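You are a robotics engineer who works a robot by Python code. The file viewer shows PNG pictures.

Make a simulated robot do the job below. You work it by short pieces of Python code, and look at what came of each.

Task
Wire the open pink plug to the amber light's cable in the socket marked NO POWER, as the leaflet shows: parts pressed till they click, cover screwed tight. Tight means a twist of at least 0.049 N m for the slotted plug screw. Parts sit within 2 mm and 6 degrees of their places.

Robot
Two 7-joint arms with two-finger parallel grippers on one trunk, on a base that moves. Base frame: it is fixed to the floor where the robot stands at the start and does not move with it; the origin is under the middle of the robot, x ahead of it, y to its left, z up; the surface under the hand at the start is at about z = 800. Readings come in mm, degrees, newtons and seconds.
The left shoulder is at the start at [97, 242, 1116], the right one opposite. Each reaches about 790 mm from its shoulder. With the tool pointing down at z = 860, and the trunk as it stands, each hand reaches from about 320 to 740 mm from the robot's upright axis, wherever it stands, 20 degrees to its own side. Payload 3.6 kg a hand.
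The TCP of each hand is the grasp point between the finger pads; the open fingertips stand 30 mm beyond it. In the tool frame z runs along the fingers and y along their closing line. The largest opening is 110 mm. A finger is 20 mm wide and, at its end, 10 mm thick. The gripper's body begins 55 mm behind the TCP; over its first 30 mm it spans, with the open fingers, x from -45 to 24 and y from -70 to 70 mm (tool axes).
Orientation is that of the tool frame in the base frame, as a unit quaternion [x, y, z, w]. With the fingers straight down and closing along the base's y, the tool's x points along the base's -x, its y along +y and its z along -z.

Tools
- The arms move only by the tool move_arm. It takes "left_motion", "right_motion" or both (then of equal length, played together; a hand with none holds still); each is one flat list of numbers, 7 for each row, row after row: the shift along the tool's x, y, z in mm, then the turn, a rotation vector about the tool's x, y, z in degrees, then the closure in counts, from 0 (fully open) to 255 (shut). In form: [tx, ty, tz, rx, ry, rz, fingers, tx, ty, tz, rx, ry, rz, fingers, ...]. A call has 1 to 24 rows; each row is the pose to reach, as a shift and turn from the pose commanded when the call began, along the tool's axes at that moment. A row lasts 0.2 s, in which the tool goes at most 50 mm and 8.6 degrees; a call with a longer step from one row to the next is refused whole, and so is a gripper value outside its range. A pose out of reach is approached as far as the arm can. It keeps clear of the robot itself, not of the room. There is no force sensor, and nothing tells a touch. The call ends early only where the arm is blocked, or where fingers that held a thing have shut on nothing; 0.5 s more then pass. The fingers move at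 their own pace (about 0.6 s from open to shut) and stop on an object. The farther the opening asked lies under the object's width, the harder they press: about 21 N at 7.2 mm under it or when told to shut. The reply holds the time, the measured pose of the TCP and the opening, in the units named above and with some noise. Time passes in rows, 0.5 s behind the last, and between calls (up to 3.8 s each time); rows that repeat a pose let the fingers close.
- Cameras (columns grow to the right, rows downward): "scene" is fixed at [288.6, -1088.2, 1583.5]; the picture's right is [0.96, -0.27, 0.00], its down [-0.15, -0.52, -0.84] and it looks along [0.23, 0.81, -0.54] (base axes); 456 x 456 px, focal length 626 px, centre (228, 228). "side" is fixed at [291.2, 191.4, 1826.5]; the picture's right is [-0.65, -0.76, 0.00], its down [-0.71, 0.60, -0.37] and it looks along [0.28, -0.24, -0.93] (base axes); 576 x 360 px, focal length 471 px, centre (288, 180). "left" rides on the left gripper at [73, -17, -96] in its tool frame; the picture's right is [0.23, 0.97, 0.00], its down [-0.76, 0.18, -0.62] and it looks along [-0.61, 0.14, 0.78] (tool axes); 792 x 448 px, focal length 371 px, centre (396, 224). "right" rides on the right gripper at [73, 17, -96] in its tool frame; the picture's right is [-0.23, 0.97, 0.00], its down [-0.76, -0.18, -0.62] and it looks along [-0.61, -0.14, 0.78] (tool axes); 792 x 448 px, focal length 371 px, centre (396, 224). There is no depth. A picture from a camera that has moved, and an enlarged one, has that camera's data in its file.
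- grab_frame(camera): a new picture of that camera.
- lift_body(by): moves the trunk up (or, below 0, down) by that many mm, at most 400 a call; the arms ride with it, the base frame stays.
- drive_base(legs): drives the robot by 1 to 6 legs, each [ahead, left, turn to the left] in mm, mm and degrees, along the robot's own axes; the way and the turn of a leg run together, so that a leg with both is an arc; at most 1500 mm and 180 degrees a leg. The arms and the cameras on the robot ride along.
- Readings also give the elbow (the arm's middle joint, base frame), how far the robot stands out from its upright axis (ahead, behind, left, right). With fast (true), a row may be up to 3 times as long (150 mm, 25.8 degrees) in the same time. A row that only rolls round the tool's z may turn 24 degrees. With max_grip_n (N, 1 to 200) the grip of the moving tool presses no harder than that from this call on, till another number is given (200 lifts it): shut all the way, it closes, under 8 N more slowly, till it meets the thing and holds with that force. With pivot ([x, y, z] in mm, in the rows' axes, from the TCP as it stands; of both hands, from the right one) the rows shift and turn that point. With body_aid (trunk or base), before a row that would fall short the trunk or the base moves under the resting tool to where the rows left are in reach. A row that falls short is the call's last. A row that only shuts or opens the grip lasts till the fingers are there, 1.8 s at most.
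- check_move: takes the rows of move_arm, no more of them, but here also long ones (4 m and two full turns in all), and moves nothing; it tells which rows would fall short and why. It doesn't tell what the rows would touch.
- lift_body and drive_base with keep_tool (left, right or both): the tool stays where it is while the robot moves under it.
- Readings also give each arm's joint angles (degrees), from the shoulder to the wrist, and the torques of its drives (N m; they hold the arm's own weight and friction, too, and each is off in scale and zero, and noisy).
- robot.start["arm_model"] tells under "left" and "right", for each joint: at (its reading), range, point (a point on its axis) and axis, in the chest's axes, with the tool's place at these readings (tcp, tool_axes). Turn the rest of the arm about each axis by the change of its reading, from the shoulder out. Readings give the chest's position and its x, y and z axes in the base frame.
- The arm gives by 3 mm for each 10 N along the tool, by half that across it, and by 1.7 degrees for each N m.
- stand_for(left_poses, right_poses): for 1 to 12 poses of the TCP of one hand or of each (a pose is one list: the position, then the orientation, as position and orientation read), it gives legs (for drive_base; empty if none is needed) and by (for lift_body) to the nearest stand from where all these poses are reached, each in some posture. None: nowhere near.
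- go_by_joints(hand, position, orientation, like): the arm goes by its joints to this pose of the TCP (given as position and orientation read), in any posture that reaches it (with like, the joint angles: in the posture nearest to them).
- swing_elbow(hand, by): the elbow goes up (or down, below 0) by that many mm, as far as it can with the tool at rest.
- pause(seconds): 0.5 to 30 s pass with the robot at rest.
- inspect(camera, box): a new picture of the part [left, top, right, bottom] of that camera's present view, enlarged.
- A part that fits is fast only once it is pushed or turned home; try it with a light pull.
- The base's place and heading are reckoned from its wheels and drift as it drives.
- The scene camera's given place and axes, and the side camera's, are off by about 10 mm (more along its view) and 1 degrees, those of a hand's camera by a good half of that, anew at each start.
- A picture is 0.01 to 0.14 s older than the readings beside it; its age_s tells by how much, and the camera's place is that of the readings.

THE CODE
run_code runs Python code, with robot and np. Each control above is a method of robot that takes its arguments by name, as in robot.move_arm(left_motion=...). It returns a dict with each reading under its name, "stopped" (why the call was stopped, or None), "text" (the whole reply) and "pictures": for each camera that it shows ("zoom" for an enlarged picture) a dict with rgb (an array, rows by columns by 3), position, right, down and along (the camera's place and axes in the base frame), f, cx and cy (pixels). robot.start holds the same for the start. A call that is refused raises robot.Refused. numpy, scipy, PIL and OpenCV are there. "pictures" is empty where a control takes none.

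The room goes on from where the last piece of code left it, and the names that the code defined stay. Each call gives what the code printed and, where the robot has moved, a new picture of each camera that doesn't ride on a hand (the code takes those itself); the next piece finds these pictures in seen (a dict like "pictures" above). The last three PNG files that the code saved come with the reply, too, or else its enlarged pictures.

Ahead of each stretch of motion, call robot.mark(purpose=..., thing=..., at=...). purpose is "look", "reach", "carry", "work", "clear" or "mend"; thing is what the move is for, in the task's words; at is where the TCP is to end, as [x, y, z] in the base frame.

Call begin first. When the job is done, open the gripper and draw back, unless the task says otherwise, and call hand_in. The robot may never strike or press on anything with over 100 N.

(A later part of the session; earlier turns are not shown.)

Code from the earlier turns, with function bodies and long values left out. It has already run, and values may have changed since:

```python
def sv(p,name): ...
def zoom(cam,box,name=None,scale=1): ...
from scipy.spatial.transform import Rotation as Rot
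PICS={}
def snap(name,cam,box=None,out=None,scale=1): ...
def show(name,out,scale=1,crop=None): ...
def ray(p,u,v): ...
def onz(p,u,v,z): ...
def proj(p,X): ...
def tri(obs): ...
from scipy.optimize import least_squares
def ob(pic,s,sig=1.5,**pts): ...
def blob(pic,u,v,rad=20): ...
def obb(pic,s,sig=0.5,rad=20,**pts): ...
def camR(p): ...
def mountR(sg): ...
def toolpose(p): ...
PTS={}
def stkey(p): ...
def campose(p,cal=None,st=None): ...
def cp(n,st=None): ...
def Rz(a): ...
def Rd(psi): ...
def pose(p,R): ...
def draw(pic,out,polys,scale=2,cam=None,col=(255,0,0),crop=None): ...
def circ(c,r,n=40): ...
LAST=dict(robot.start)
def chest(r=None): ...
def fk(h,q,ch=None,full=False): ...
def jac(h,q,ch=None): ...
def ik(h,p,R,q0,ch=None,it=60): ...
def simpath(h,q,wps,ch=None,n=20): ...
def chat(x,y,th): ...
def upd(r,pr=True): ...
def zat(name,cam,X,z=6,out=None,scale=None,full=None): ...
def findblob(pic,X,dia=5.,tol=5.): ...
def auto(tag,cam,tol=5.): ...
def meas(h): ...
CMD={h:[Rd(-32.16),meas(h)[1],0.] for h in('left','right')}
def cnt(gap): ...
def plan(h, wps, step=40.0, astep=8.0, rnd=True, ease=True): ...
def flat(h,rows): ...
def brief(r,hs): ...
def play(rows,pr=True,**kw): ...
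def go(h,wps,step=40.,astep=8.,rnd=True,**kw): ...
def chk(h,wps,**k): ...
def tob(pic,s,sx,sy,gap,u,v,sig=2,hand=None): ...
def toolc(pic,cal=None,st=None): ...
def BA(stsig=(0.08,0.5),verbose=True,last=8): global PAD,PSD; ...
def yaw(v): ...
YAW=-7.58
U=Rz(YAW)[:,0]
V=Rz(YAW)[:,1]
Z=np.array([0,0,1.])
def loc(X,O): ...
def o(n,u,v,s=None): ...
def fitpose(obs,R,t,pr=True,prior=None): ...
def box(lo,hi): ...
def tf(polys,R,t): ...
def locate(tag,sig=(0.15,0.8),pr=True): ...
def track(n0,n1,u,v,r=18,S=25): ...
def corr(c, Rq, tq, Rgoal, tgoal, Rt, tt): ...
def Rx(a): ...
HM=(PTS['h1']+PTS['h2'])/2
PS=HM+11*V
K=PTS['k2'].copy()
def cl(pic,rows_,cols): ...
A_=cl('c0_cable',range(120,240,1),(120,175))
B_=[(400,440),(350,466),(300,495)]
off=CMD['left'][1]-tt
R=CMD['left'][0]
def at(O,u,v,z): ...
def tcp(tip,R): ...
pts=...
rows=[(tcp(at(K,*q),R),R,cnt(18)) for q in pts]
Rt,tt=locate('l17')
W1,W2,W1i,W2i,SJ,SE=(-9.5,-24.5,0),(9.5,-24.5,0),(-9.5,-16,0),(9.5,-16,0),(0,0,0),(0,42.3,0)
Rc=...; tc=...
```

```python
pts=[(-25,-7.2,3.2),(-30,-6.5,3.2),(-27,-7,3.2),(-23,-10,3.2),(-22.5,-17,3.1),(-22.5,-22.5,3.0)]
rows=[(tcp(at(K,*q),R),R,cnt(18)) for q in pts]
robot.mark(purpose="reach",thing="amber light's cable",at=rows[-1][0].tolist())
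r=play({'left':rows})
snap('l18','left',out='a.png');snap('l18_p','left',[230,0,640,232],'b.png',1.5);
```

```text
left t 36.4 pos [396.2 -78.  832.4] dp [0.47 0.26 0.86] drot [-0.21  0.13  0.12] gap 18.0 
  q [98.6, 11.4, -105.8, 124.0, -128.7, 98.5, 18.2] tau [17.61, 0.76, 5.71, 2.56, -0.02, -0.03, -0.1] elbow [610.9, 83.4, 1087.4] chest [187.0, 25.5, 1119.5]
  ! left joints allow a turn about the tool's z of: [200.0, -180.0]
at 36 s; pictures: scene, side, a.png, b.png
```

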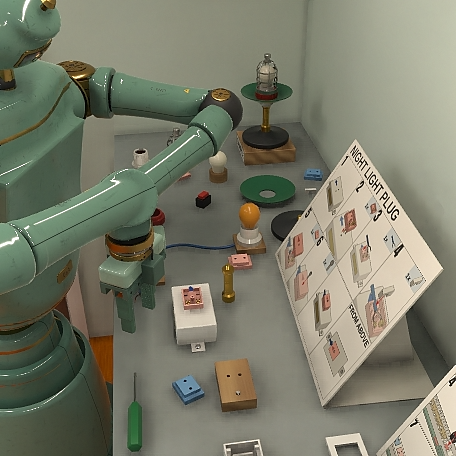

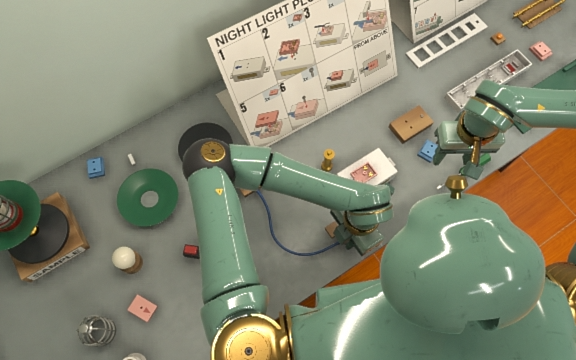

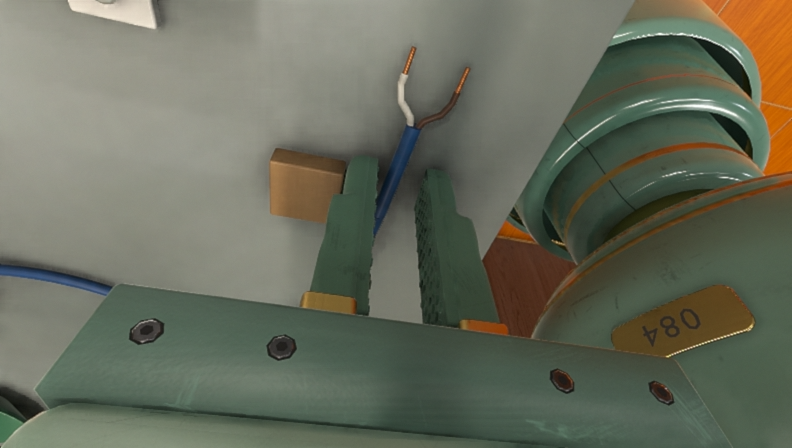

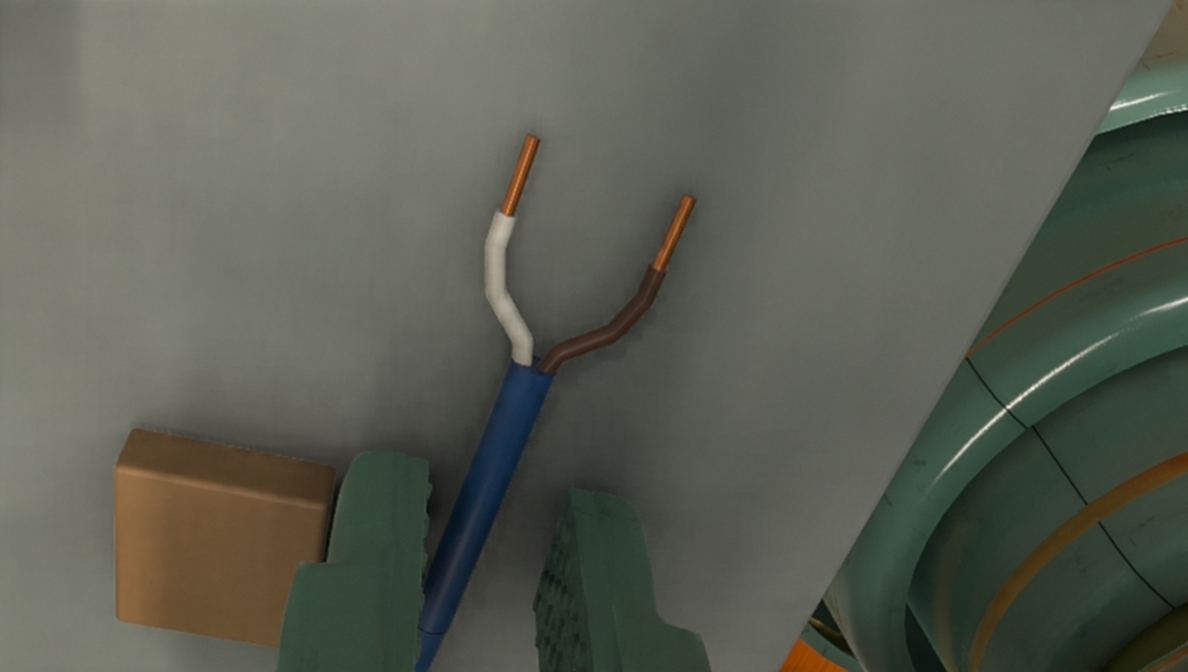

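```python
ob('l18_p',1.5,1.5,k1=(330,506),k3=(116,620),k4=(115,464));Rt,tt=locate('l18')
Rc,tc=fitpose([('l18_p',W1,690,197),('l18_p',W2,533.5,136),('l18_p',W1i,658,269),('l18_p',W2i,506,214),('l18_p',SJ,535,365),('l18_p',SE,431,627)],Rz(YAW)@Rx(5.5),PTS['sj']-10*V,prior=np.array([.03,.1,0,0,0,.2]))
print(loc(tc,K),np.degrees(Rot.from_matrix(Rz(YAW).T@Rc).as_rotvec()),'tip in cable',Rc.T@(tt+Rt@[0,0,30]-tc),'tip',loc(tt+Rt@[0,0,30],K),'w',loc(tc+Rc@W1,K),loc(tc+Rc@SE,K))
```

```text
l18 ['k1', 'k3', 'k4'] st [-0.08  0.06  0.05 -0.58 -0.29 -0.8 ] maxres 0.8 tcp [396.52 -76.86 830.91] -cmd [ 0.79  1.4  -0.64] [-0.16  0.11  0.12]
res mm [ 0.07 -0.07 -0.05  0.08  0.07 -0.08  0.04 -0.07 -0.11  0.17 -0.02 -0.02  0.03  0.03 -0.   -0.   -0.   -0.14]
[-21.99 -49.55   3.18] [ 6.46  0.14 -6.56] tip in cable [-2.94 27.04 -4.36] tip [-21.81 -22.03   1.91] w [-34.23 -72.66   0.51] [-17.17  -7.8    7.92]
at 36 s; pictures: none, as the robot has not moved
```

```python
p=CMD['left'][1]+1.2*V+0.4*Z
r=play({'left':[(p,R,cnt(14)),(p,R,255)]})
snap('l19','left');snap('l19_p','left',[230,0,640,232],'a.png',1.5);
assert LAST['left_finger_gap']>2
Rv=Rd(YAW+90);goalp=tcp(at(PS,0,9+28.3,2.0),Rv)
robot.mark(purpose="carry",thing="amber light's cable",at=goalp.tolist())
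r=go('left',[(p+64*Z,),(goalp+22*Z,Rv),(goalp+12*Z,Rv)],step=22)
auto('l20','left');snap('l20_p','left',[230,0,640,232],'b.png',1.5);zat('c20','scene',PS+10*Z,6,'c.png');
```

```text
left t 37.1 pos [396.7 -75.8 833.4] dp [0.81 1.27 1.46] drot [-0.21  0.13  0.12] gap 4.6 
  q [98.6, 11.7, -105.8, 124.3, -128.7, 98.5, 18.2] tau [17.48, -0.03, 5.67, 2.43, 0.03, -0.01, -0.06] elbow [614.9, 84.3, 1088.0] chest [187.1, 25.5, 1119.5]
  ! left joints allow a turn about the tool's z of: [110.0, -180.0]
left t 39.7 pos [ 481.4 -160.4  884.5] dp [-0.27  2.01  0.01] drot [0.17 0.15 0.2 ] gap 4.6 
  q [105.0, 13.1, -99.9, 105.3, -119.1, 96.2, -2.5] tau [19.88, 0.82, 6.57, 1.25, -0.11, -0.07, -0.08] elbow [617.9, 88.6, 1123.8] chest [187.1, 25.6, 1119.5]
  ! left joints allow a turn about the tool's z of: [170.0, -200.0]
l20 {'pk1': 0.2, 'pk2': 0.2}
at 40 s; pictures: scene, side, a.png, b.png, c.png
```

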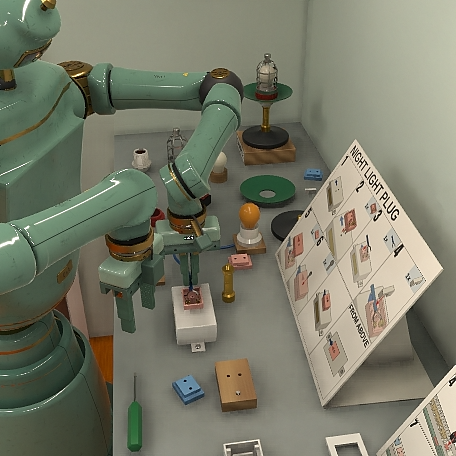

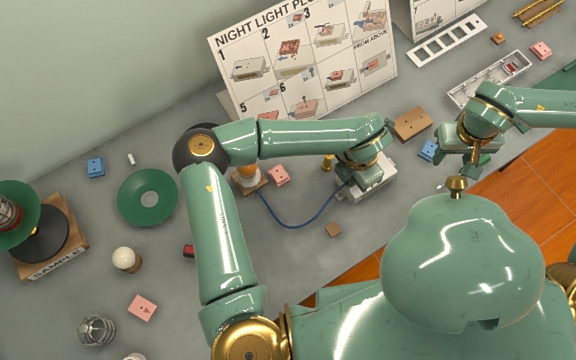

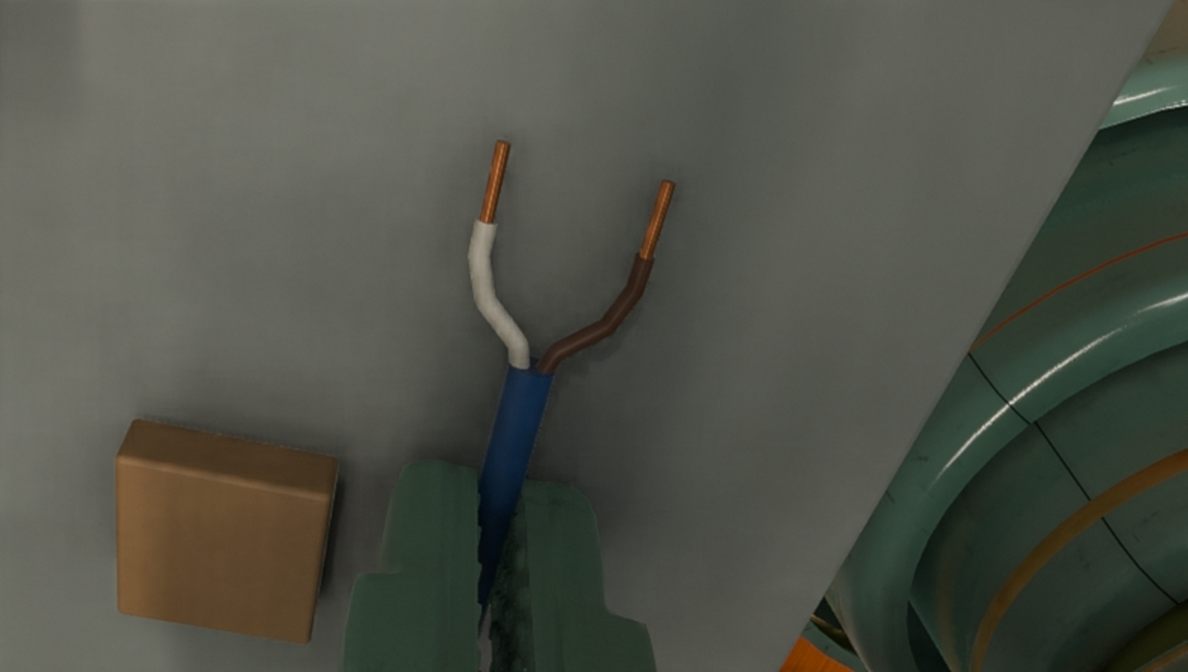

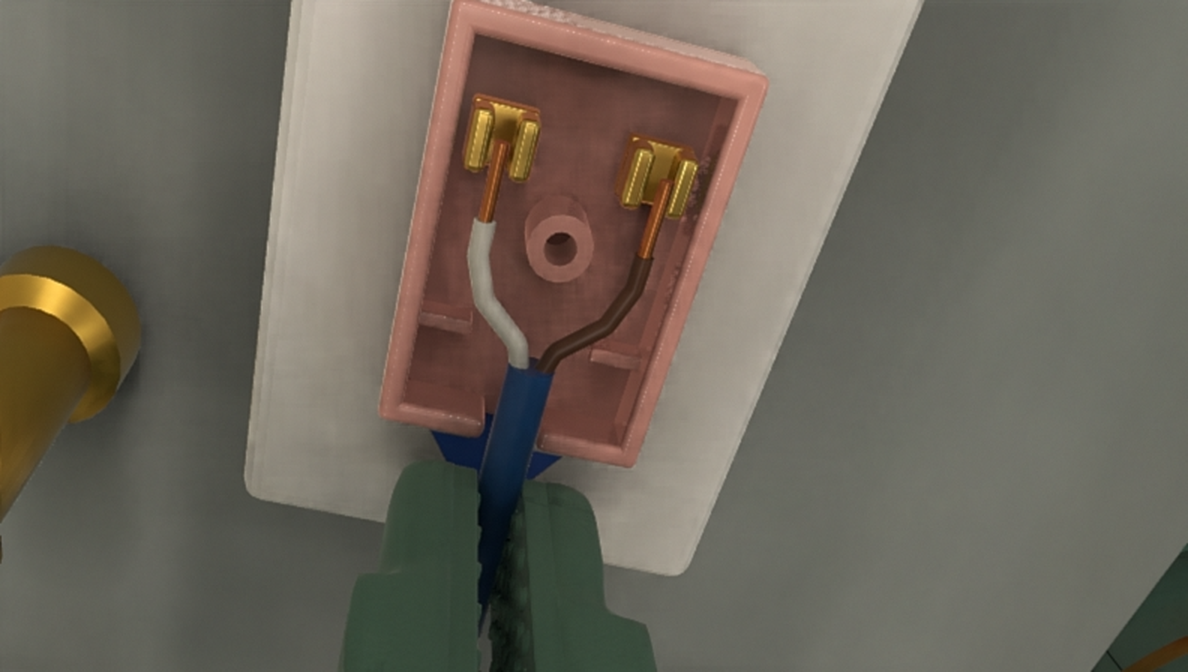

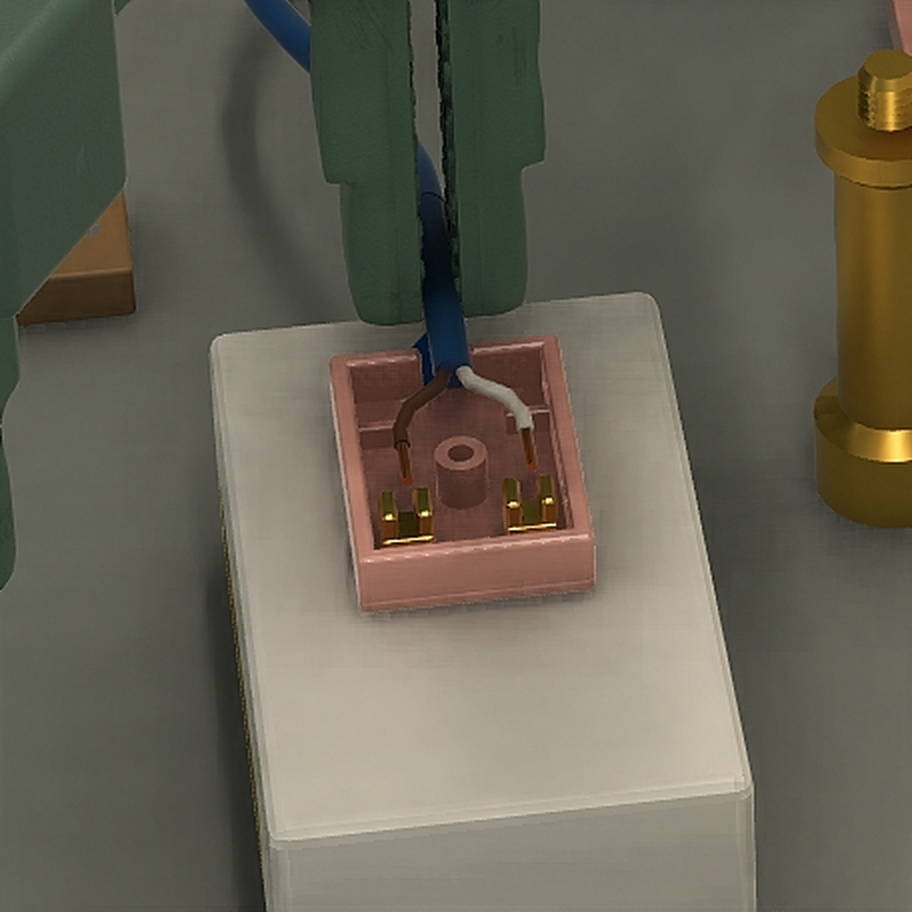

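```python
PTS['boss2']=at(PS,0,-2,11)
def plugpts():
    for k,q in dict(i1=(-15.2,-22.2,10.6),i2=(-15.2,22.2,10.6),i3=(15.2,22.2,10.6),i4=(15.2,-22.2,10.6),o2=(-17.7,24.7,10.6),o3=(17.7,24.7,10.6),boss2=(0,-2,11)).items(): PTS[k]=at(PS,*q)
plugpts()
ob('l20_p',1.5,1,boss2=(560,249));ob('l20_p',1.5,2,i1=(739,100),i4=(474,35),o2=(635,468),o3=(378,417));Rt,tt=locate('l20')
auto('r20','right');locate('r20');zat('r20_p','right',PS+12*Z,5,'a.png')
obc=[('l20_p',W1,668,182),('l20_p',W2,503,142),('l20_p',W1i,646,258),('l20_p',W2i,486,222),('l20_p',SJ,532,367),('c20',W1,407,481),('c20',W2,533,468),('c20',W1i,402,444),('c20',W2i,526,428),('c20',SJ,453,373)]
Rc,tc=fitpose(obc,Rz(YAW),at(PS,0,9,18))
print(loc(tc,PS),np.degrees(Rot.from_matrix(Rz(YAW).T@Rc).as_rotvec()),'tip in cable',Rc.T@(tt+Rt@[0,0,30]-tc),[loc(tc+Rc@q,PS) for q in(W1,W2)])
CABM=[[W1,W1i,SJ,SE],[W2,W2i,SJ]]
draw('r20_p','a.png',tf(CABM,Rc,tc),1.5)
snap('leaf4','side',[352,8,392,33],'b.png',2)
```

```text
l20 ['pk1', 'pk2', 'boss2', 'i1', 'i4', 'o2', 'o3'] st [ 0.02 -0.01  0.02 -0.28 -0.63  0.59] maxres 1.2 tcp [ 482.2  -160.72  883.55] -cmd [ 0.53  1.69 -0.93] [-0.05  0.17  0.17]
r20 {'bu1': 0.7, 'bu2': 0.8, 'bh1': 0.7, 'bh2': 0.7}
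r20 ['bu1', 'bu2', 'bh1', 'bh2'] st [ 0.06 -0.08 -0.06  0.35  0.36 -0.01] maxres 0.5 tcp [ 364.72 -320.05  959.55] -cmd [-0.28 -0.05 -0.45] [0.04 0.02 0.11]
res mm [ 0.12 -0.    0.02  0.08 -0.07 -0.09 -0.   -0.06  0.03  0.16  0.12 -0.07 -0.11 -0.29  0.05  0.14  0.01  0.41  0.07 -0.14]
[ 0.39 11.05 16.58] [ 0.23 -0.7   0.14] tip in cable [-0.01 27.02 -4.08] [array([ -9.05, -13.48,  16.37]), array([  9.95, -13.43,  16.6 ])]
at 40 s; pictures: a.png, b.png
```

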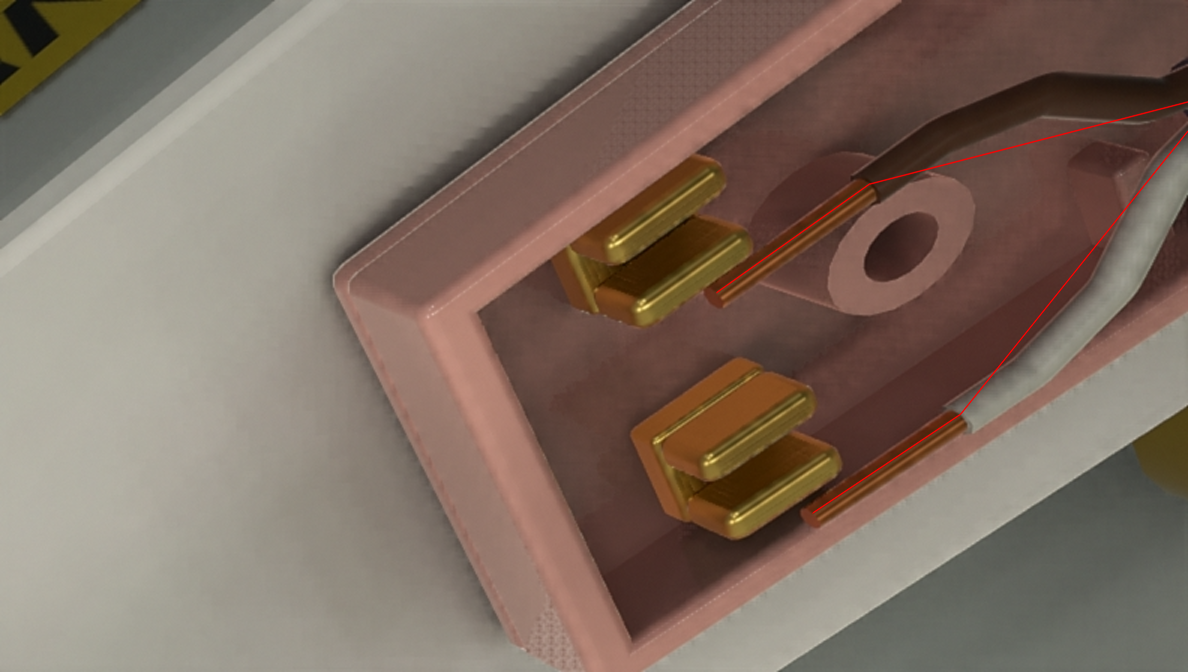

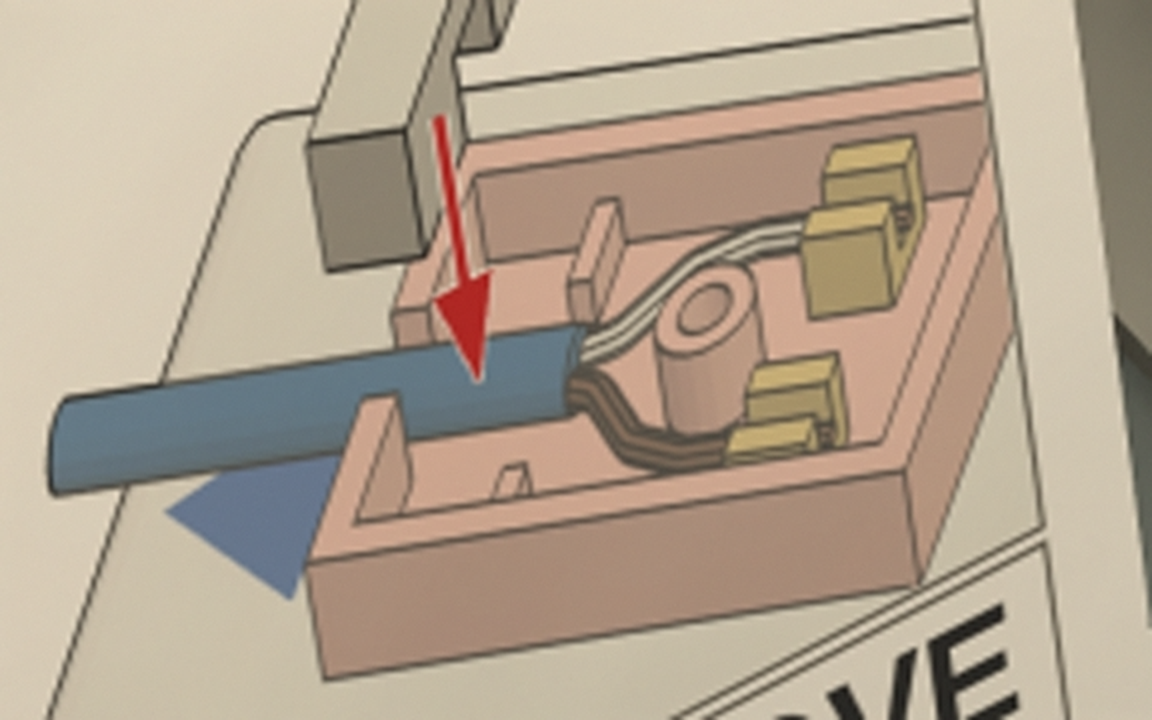

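```python
Lp=[((-18,25,11),306,562),((-18,25,0),324,681),((-18,-25,11),904,471),((-18,-25,0),919,587),((18,25,11),465,146),((-15,22,11),357,523),((15,22,11),473,177),((-15,-22,11),882,443),((0,-2,11),705,308),((-4,25,11),363,398),((-4,22,11),398,393),((4,25,11),393,315),((4,22,11),428,309)]
M=[]
for X,u,v in Lp:
    Xh=np.r_[np.array(X)/20,1];u=(u-600)/300;v=(v-400)/300;M+=[np.r_[Xh,np.zeros(4),-u*Xh],np.r_[np.zeros(4),Xh,-v*Xh]]
Pm=np.linalg.svd(np.array(M))[2][-1].reshape(3,4)
def lp(X): h=Pm@np.r_[np.array(X)/20,1];return h[:2]/h[2]*300+[600,400]
print(np.array([lp(X)-[u,v] for X,u,v in Lp]).ravel())
for n,x,uv in[('sj',0,(575,370)),('se',0,(60,447)),('tip',9.5,(905,216)),('fin',5.5,(892,200)),('finb',5.5,(895,308)),('arrow',0,(479,383)),('arrow0',0,(438,116)),('cg',-14.2,(308,141)),('cg',-14.2,(405,128)),('cg',-14.2,(328,272)),('cg',-14.2,(425,257))]:
    print(n,least_squares(lambda q:lp([x,*q])-uv,[0,5.]).x)
```

```text
[ -0.58  -0.38   0.17  -1.13  -0.27  -0.51  -0.03   1.53 -10.35   1.52  -3.22  -0.72   5.74   0.25  -0.85  -0.87   1.45  -0.4   -0.3    4.68   1.08   4.19
   2.86  -4.33   4.4   -3.81]
sj [9.37 7.21]
se [51.74  7.26]
tip [-14.54   7.32]
fin [-15.58  12.77]
finb [-14.69   3.14]
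arrow [17.28  7.34]
arrow0 [17.38 31.34]
cg [21.29 44.57]
cg [13.4  44.45]
cg [21.32 32.85]
cg [13.35 32.9 ]
at 40 s; pictures: none, as the robot has not moved
```

```python
c0=(CMD['left'][0].copy(),CMD['left'][1].copy())
pG,RG=corr(c0,Rc,tc,Rz(YAW)@Rx(0.5),at(PS,0,9.2,7.0),Rt,tt);print(pG-c0[1])
robot.mark(purpose="work",thing="amber light's cable",at=pG.tolist())
r=play({'left':[(pG+h*Z,RG,255) for h in(8,5,2.5,0.5,-1,-2)]})
snap('l21','left');snap('l21_p','left',[230,0,640,232],'b.png',1.5);zat('c21','scene',PS+10*Z,6,'c.png');zat('r21_p','right',PS+12*Z,5,'a.png');
```

```text
[-0.27 -1.95 -9.46]
left t 41.1 pos [ 480.7 -163.1  876. ] dp [-0.71  1.26  2.98] drot [-0.4  -0.09  0.34] gap 4.6 
  q [103.8, 12.7, -100.3, 104.2, -119.4, 95.3, -2.7] tau [18.74, -0.01, 6.16, 0.6, -0.28, -0.44, -0.08] elbow [615.8, 89.1, 1116.3] chest [186.8, 26.1, 1119.6]
  ! left joints allow a turn about the tool's z of: [170.0, -200.0]
at 41 s; pictures: scene, side, b.png, c.png, a.png
```

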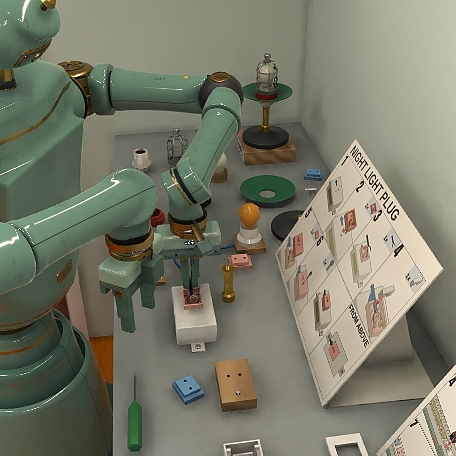

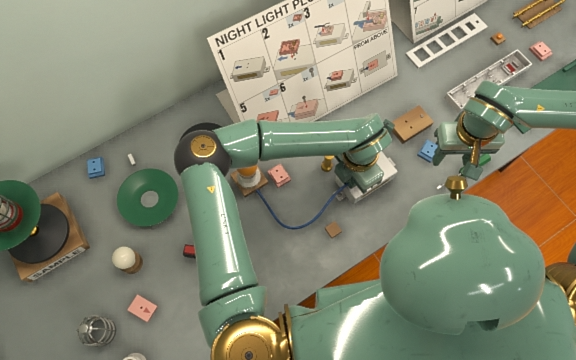

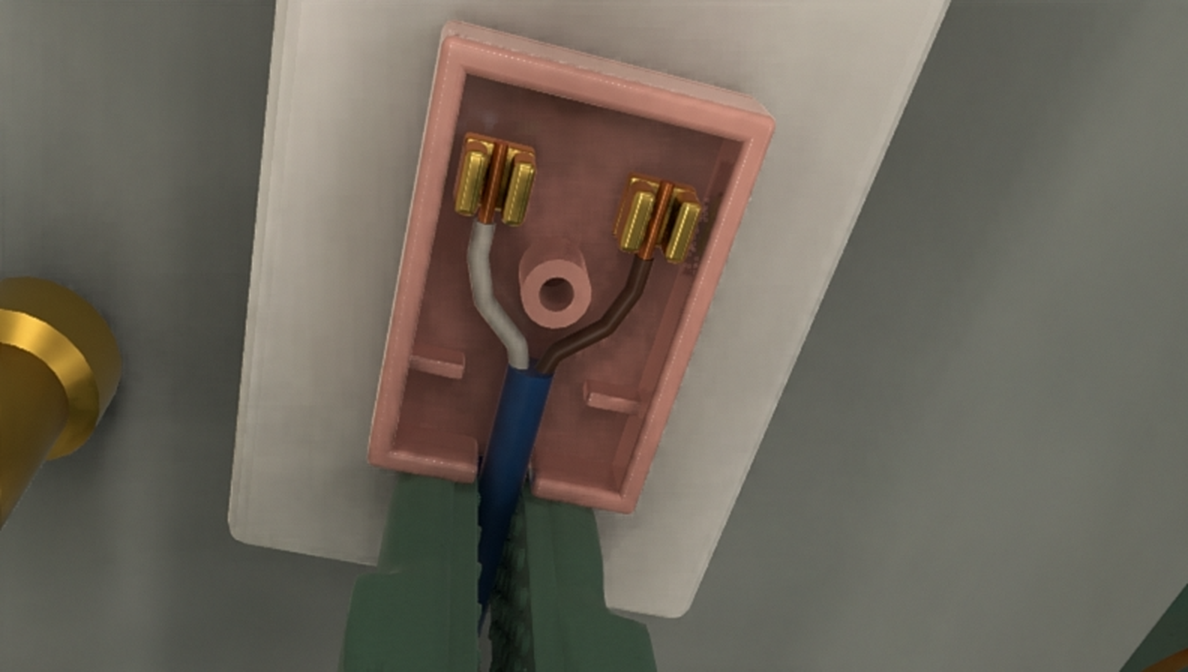

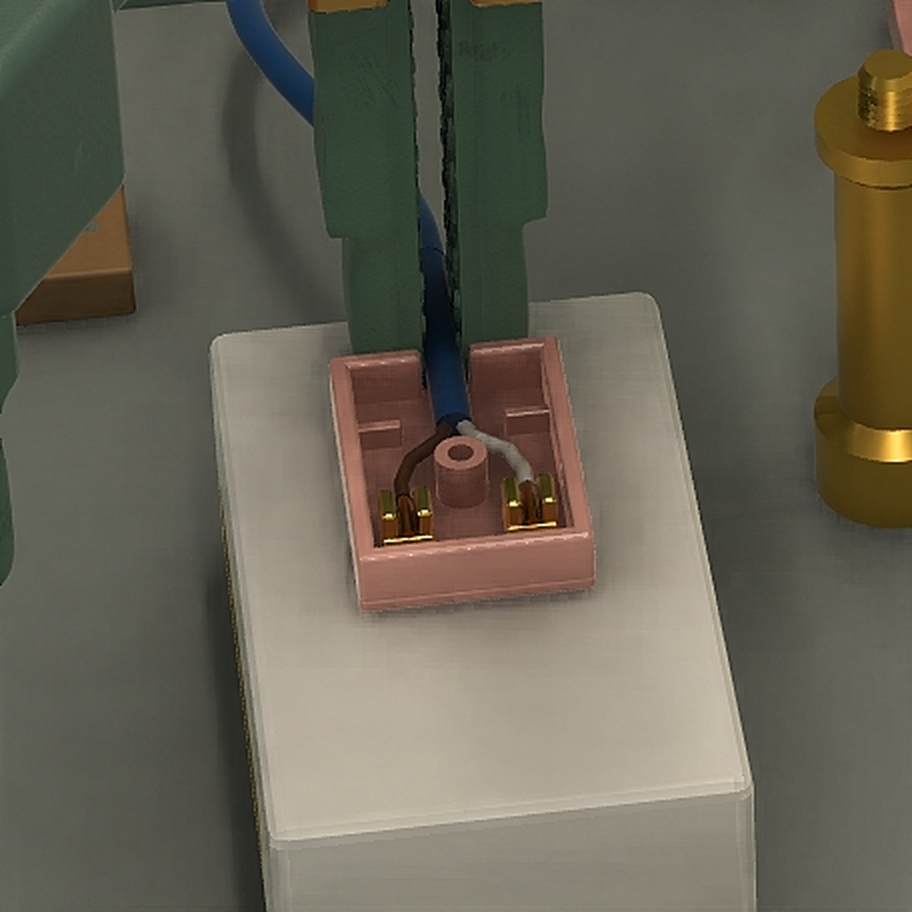

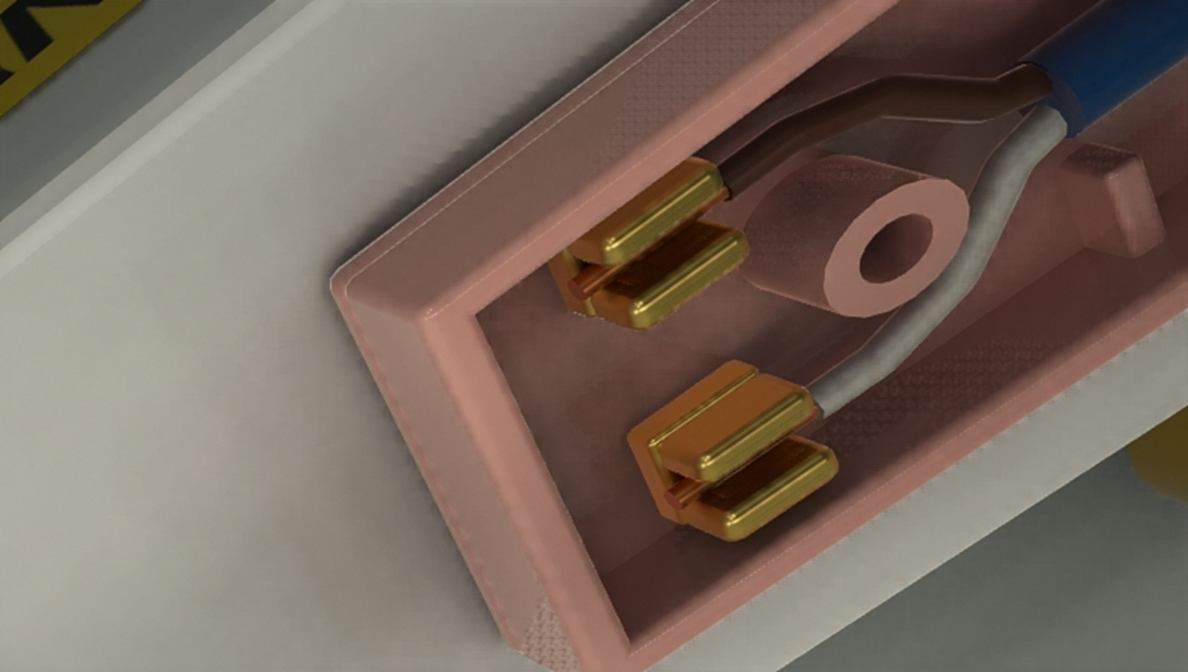

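```python
ob('l21_p',1.5,1,boss2=(556.5,294));ob('l21_p',1.5,2,i1=(743,143),i4=(466,74),o2=(634,515),o3=(367,463));Rt,tt=locate('l21')
PICS['r21']=PICS['r21_p'];auto('r21','right');ob('r21_p',1.5,1.5,boss2=(896,249));ob('r21_p',1.5,4,i1=(475,315),i4=(630,655));locate('r21')
obc=[('l21_p',W1,668,183),('l21_p',W2,503,143),('l21_p',W1i,646,259),('l21_p',W2i,485,223),('l21_p',SJ,531,368),('c21',W1i,403,498),('c21',W2i,527,482),('c21',SJ,454,427),('r21_p',W1,577,291),('r21_p',W2,674,502),('r21_p',W1i,722,186),('r21_p',W2i,815,404)]
Rc,tc=fitpose(obc,Rz(YAW),at(PS,0,9,8))
print(loc(tc,PS),np.degrees(Rot.from_matrix(Rz(YAW).T@Rc).as_rotvec()),'tip',loc(tt+Rt@[0,0,30],PS),[loc(tc+Rc@q,PS) for q in(W1,W2)])
r=play({'left':[(pG+h*Z,RG,255) for h in(-3.2,-4.5)]})
snap('l22','left');snap('l22_p','left',[230,0,640,232],'b.png',1.5);zat('c22','scene',PS+10*Z,6,'c.png');zat('r22_p','right',PS+12*Z,5,'a.png');
for n,uv in dict(sj=(227,211),w=(262,238),finger=(172,119)).items(): print(n,track('c21','c22',*uv,r=7,S=12))
```

```text
l21 ['boss2', 'i1', 'i4', 'o2', 'o3'] st [-0.1   0.04  0.03 -0.56 -1.48  0.24] maxres 0.9 tcp [ 481.72 -163.    874.65] -cmd [0.31 1.37 1.63] [-0.34  0.1   0.38]
r21 {'bu1': 0.8, 'bu2': 0.8, 'bh1': 0.7, 'bh2': 0.7}
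r21 ['bu1', 'bu2', 'bh1', 'bh2', 'boss2', 'i1', 'i4'] st [-0.04 -0.09 -0.01  0.16  0.68 -0.23] maxres 1.9 tcp [ 364.51 -319.48  959.66] -cmd [-0.49  0.52 -0.34] [-0.08 -0.    0.16]
res mm [ 0.12  0.03  0.05  0.15 -0.08 -0.09  0.13 -0.01  0.14  0.14  0.09  0.18 -0.    0.43  0.09 -0.12  0.14 -0.04  0.2  -0.01 -0.01  0.05  0.03  0.21]
[-0.05  8.83  7.67] [-0.05 -0.74  0.14] tip [-0.13 35.75  3.72] [array([ -9.49, -15.69,   7.57]), array([  9.51, -15.64,   7.82])]
left t 41.7 pos [ 480.7 -163.   875.6] dp [-0.71  1.36  5.08] drot [-0.15 -0.02  0.17] gap 4.7 
  q [103.7, 12.6, -100.4, 104.1, -119.4, 95.4, -2.7] tau [15.95, -1.29, 4.51, 0.39, -0.56, -0.78, -0.05] elbow [615.8, 89.1, 1116.3] chest [184.9, 25.4, 1119.4]
  ! left joints allow a turn about the tool's z of: [170.0, -200.0]
sj (array([0.02, 0.06]), np.float32(0.97378004))
w (array([-0.04,  0.04]), np.float32(0.97568715))
finger (array([0.01, 1.01]), np.float32(0.9828794))
at 42 s; pictures: scene, side, b.png, c.png, a.png
```

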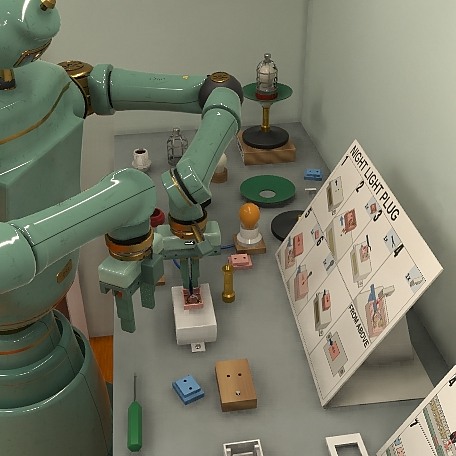

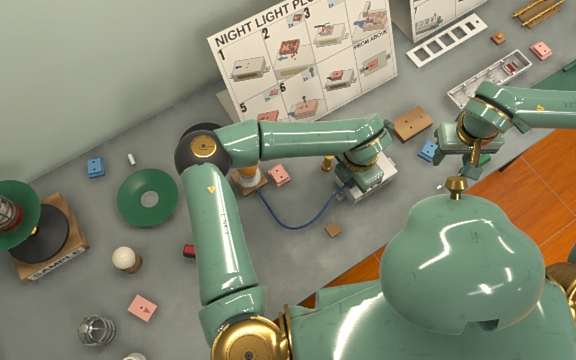

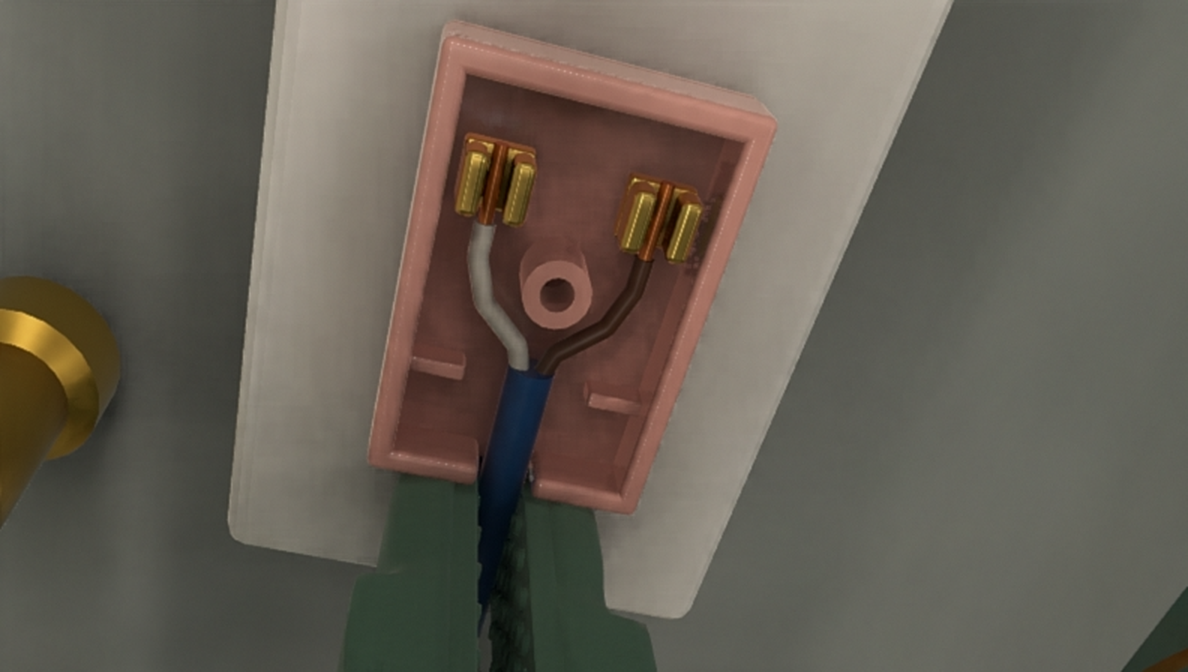

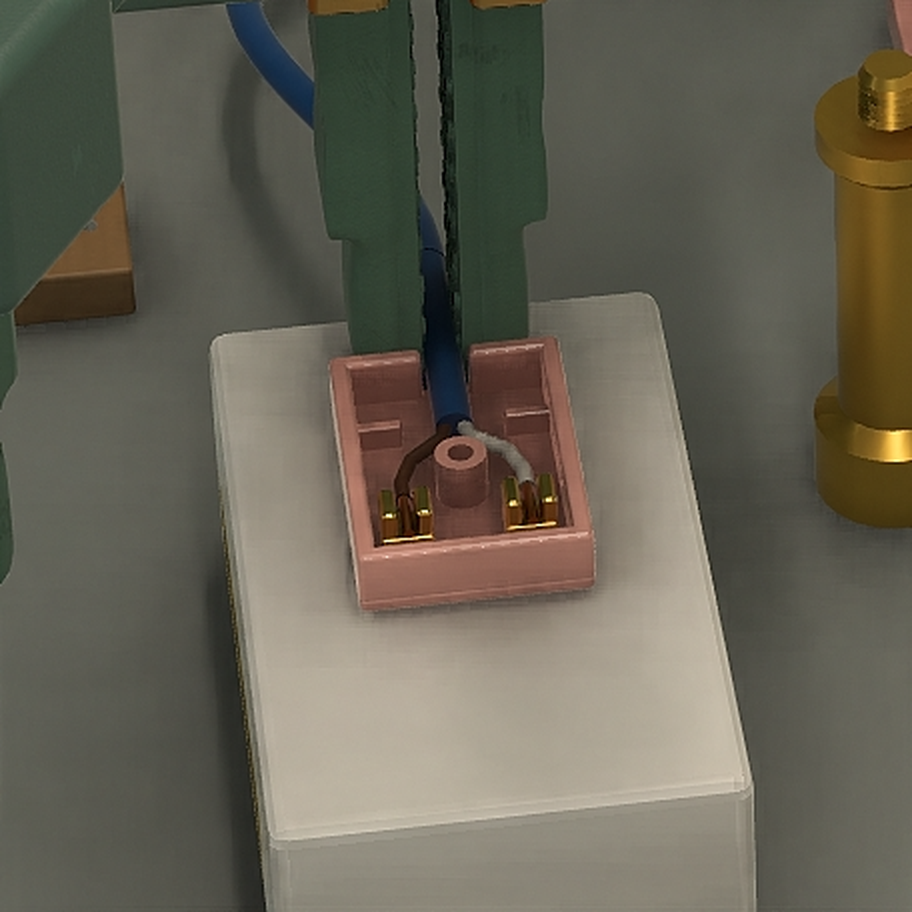

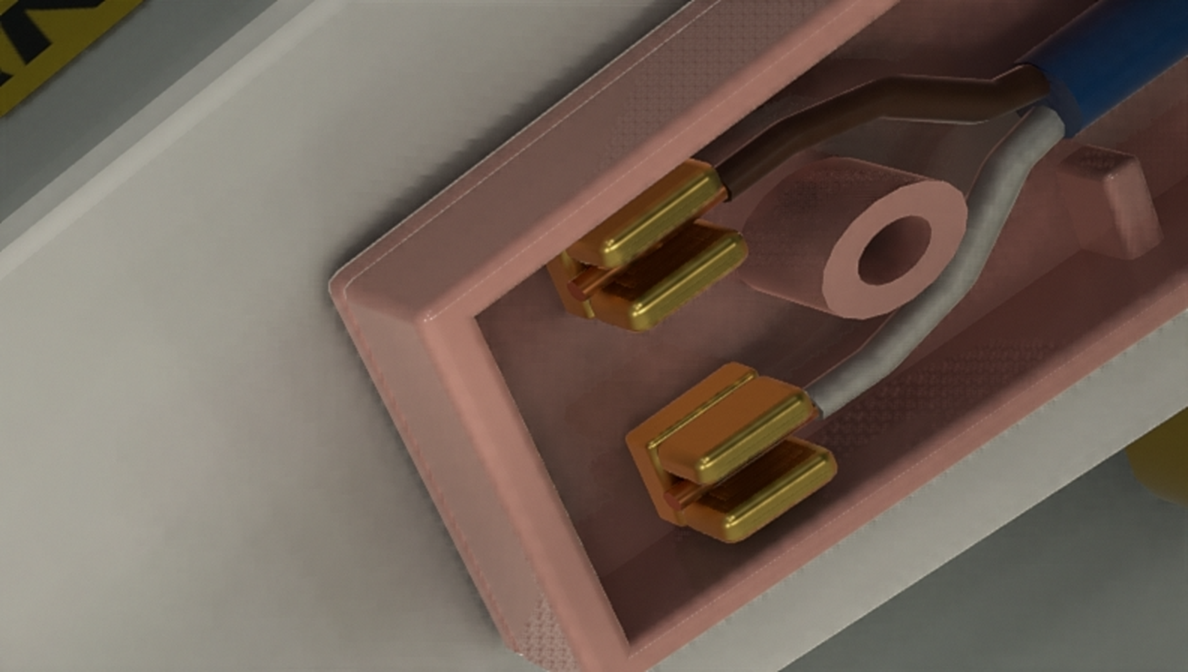

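```python
r=play({'left':[(pG+h*Z,RG,255) for h in(-1,1.8)]})
snap('l23','left');snap('l23_p','left',[230,0,640,232]);zat('c23','scene',PS+10*Z,6,'c.png');zat('r23_p','right',PS+12*Z,5,'a.png');
for n,uv in dict(sj=(227,211),w=(262,238),finger=(172,119)).items(): print(n,track('c21','c23',*uv,r=7,S=12))
```

```text
left t 42.4 pos [ 481.7 -162.8  876. ] dp [ 0.29  1.56 -0.82] drot [0.58 0.01 0.01] gap 4.7 
  q [104.2, 12.2, -100.5, 103.6, -118.7, 96.1, -3.6] tau [22.82, -0.36, 8.35, 1.24, -0.42, -0.56, -0.1] elbow [615.2, 86.5, 1115.5] chest [186.9, 24.4, 1118.3]
  ! left joints allow a turn about the tool's z of: [170.0, -200.0]
sj (array([ 0.64, -0.04]), np.float32(0.94569665))
w (array([0.3 , 0.67]), np.float32(0.8879909))
finger (array([ 0.45, -0.79]), np.float32(0.93413955))
at 42 s; pictures: scene, side, c.png, a.png
```

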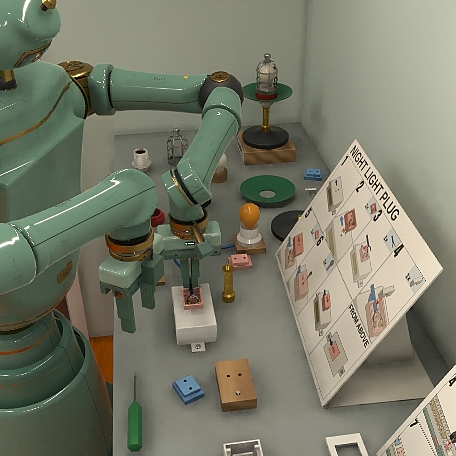

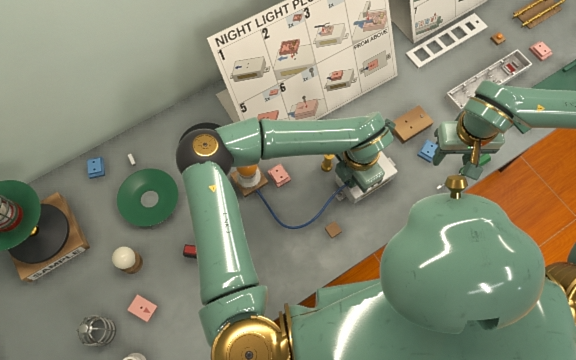

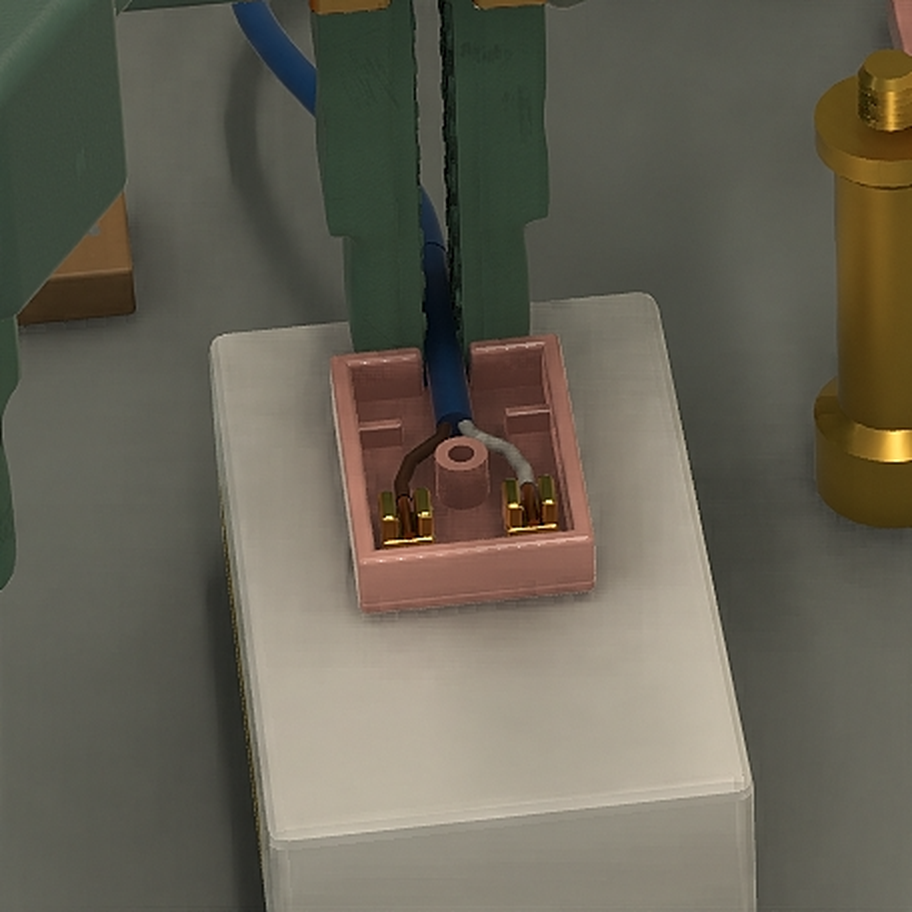

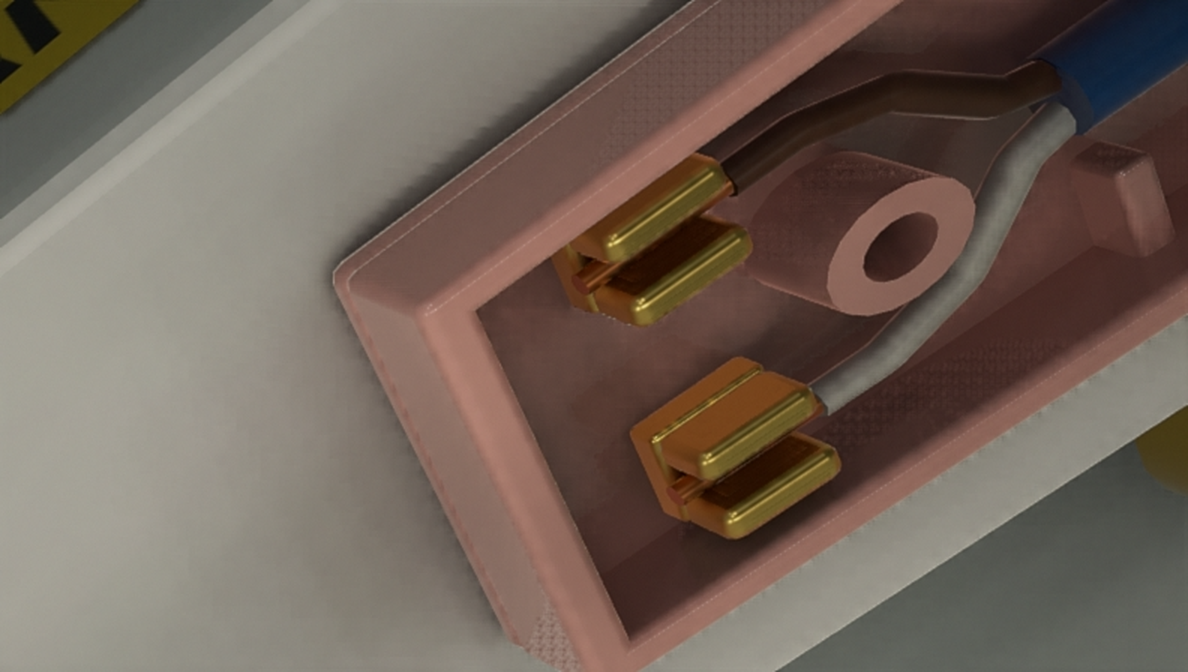

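```python
for k in['cg1','cg2','cg3','cg4','cv1','cv2','cv3','cv4','cvh','cvt']: print(k,PTS[k])
CG=np.mean([PTS['cg%d'%i] for i in(1,2,3,4)],0);cgy=yaw(PTS['cg3']+PTS['cg4']-PTS['cg1']-PTS['cg2']);print(CG,cgy)
print('wall',onz(*o('s0_grip',0,322),799),onz(*o('s0_grip',595,0),799),onz(*o('c0_grip',540,10),799),onz(*o('c0_grip',735,335),799))
E=[('s0_grip',720,391),('s0_grip',590,422),('s0_grip',480,510),('s0_grip',417,660),('s0_grip',900,460),('s0_grip',961,620),('c0_grip',307,530),('c0_grip',0,363),('c0_grip',200,415),('l1_grip',570,253),('l1_grip',900,205),('l1_grip',300,180),('l1_grip',1170,0)]
s=least_squares(lambda x:[np.linalg.norm(onz(*o(*e),x[2])[:2]-x[:2])-x[3] for e in E],[770,180,815,70]);print('dish',s.x,np.abs(s.fun).max())
S,C=cp('side0'),cp('scene0')
snap('s_samp','side',[0,170,140,290],'a.png',2);snap('c_samp','scene',[205,45,330,170],'b.png',2)
Rcg=Rd(cgy+90)
chk('left',[(pG+60*Z,),([650,20,980],Rcg),(CG+75*Z,Rcg),(CG+24*Z,Rcg)])
```

```text
cg1 [853.53 178.65 810.04]
cg2 [851.67 170.94 809.8 ]
cg3 [878.91 164.9  810.01]
cg4 [880.72 172.71 810.04]
cv1 [552.47 320.2  810.23]
cv2 [539.97 353.55 810.24]
cv3 [586.42 370.8  810.25]
cv4 [598.98 337.35 810.22]
cvh [571.25 346.32 810.22]
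cvt [549.23 338.28 810.26]
[866.21 171.8  809.97] -12.416442554492976
wall [963.82 283.4  799.  ] [940.83 108.96 799.  ] [981.74 417.17 799.  ] [959.47 253.57 799.  ]
dish [761.62 194.79 818.03  68.06] 4.811867111158961
18 every row is in reach
at 42 s; pictures: scene, side, a.png, b.png
```

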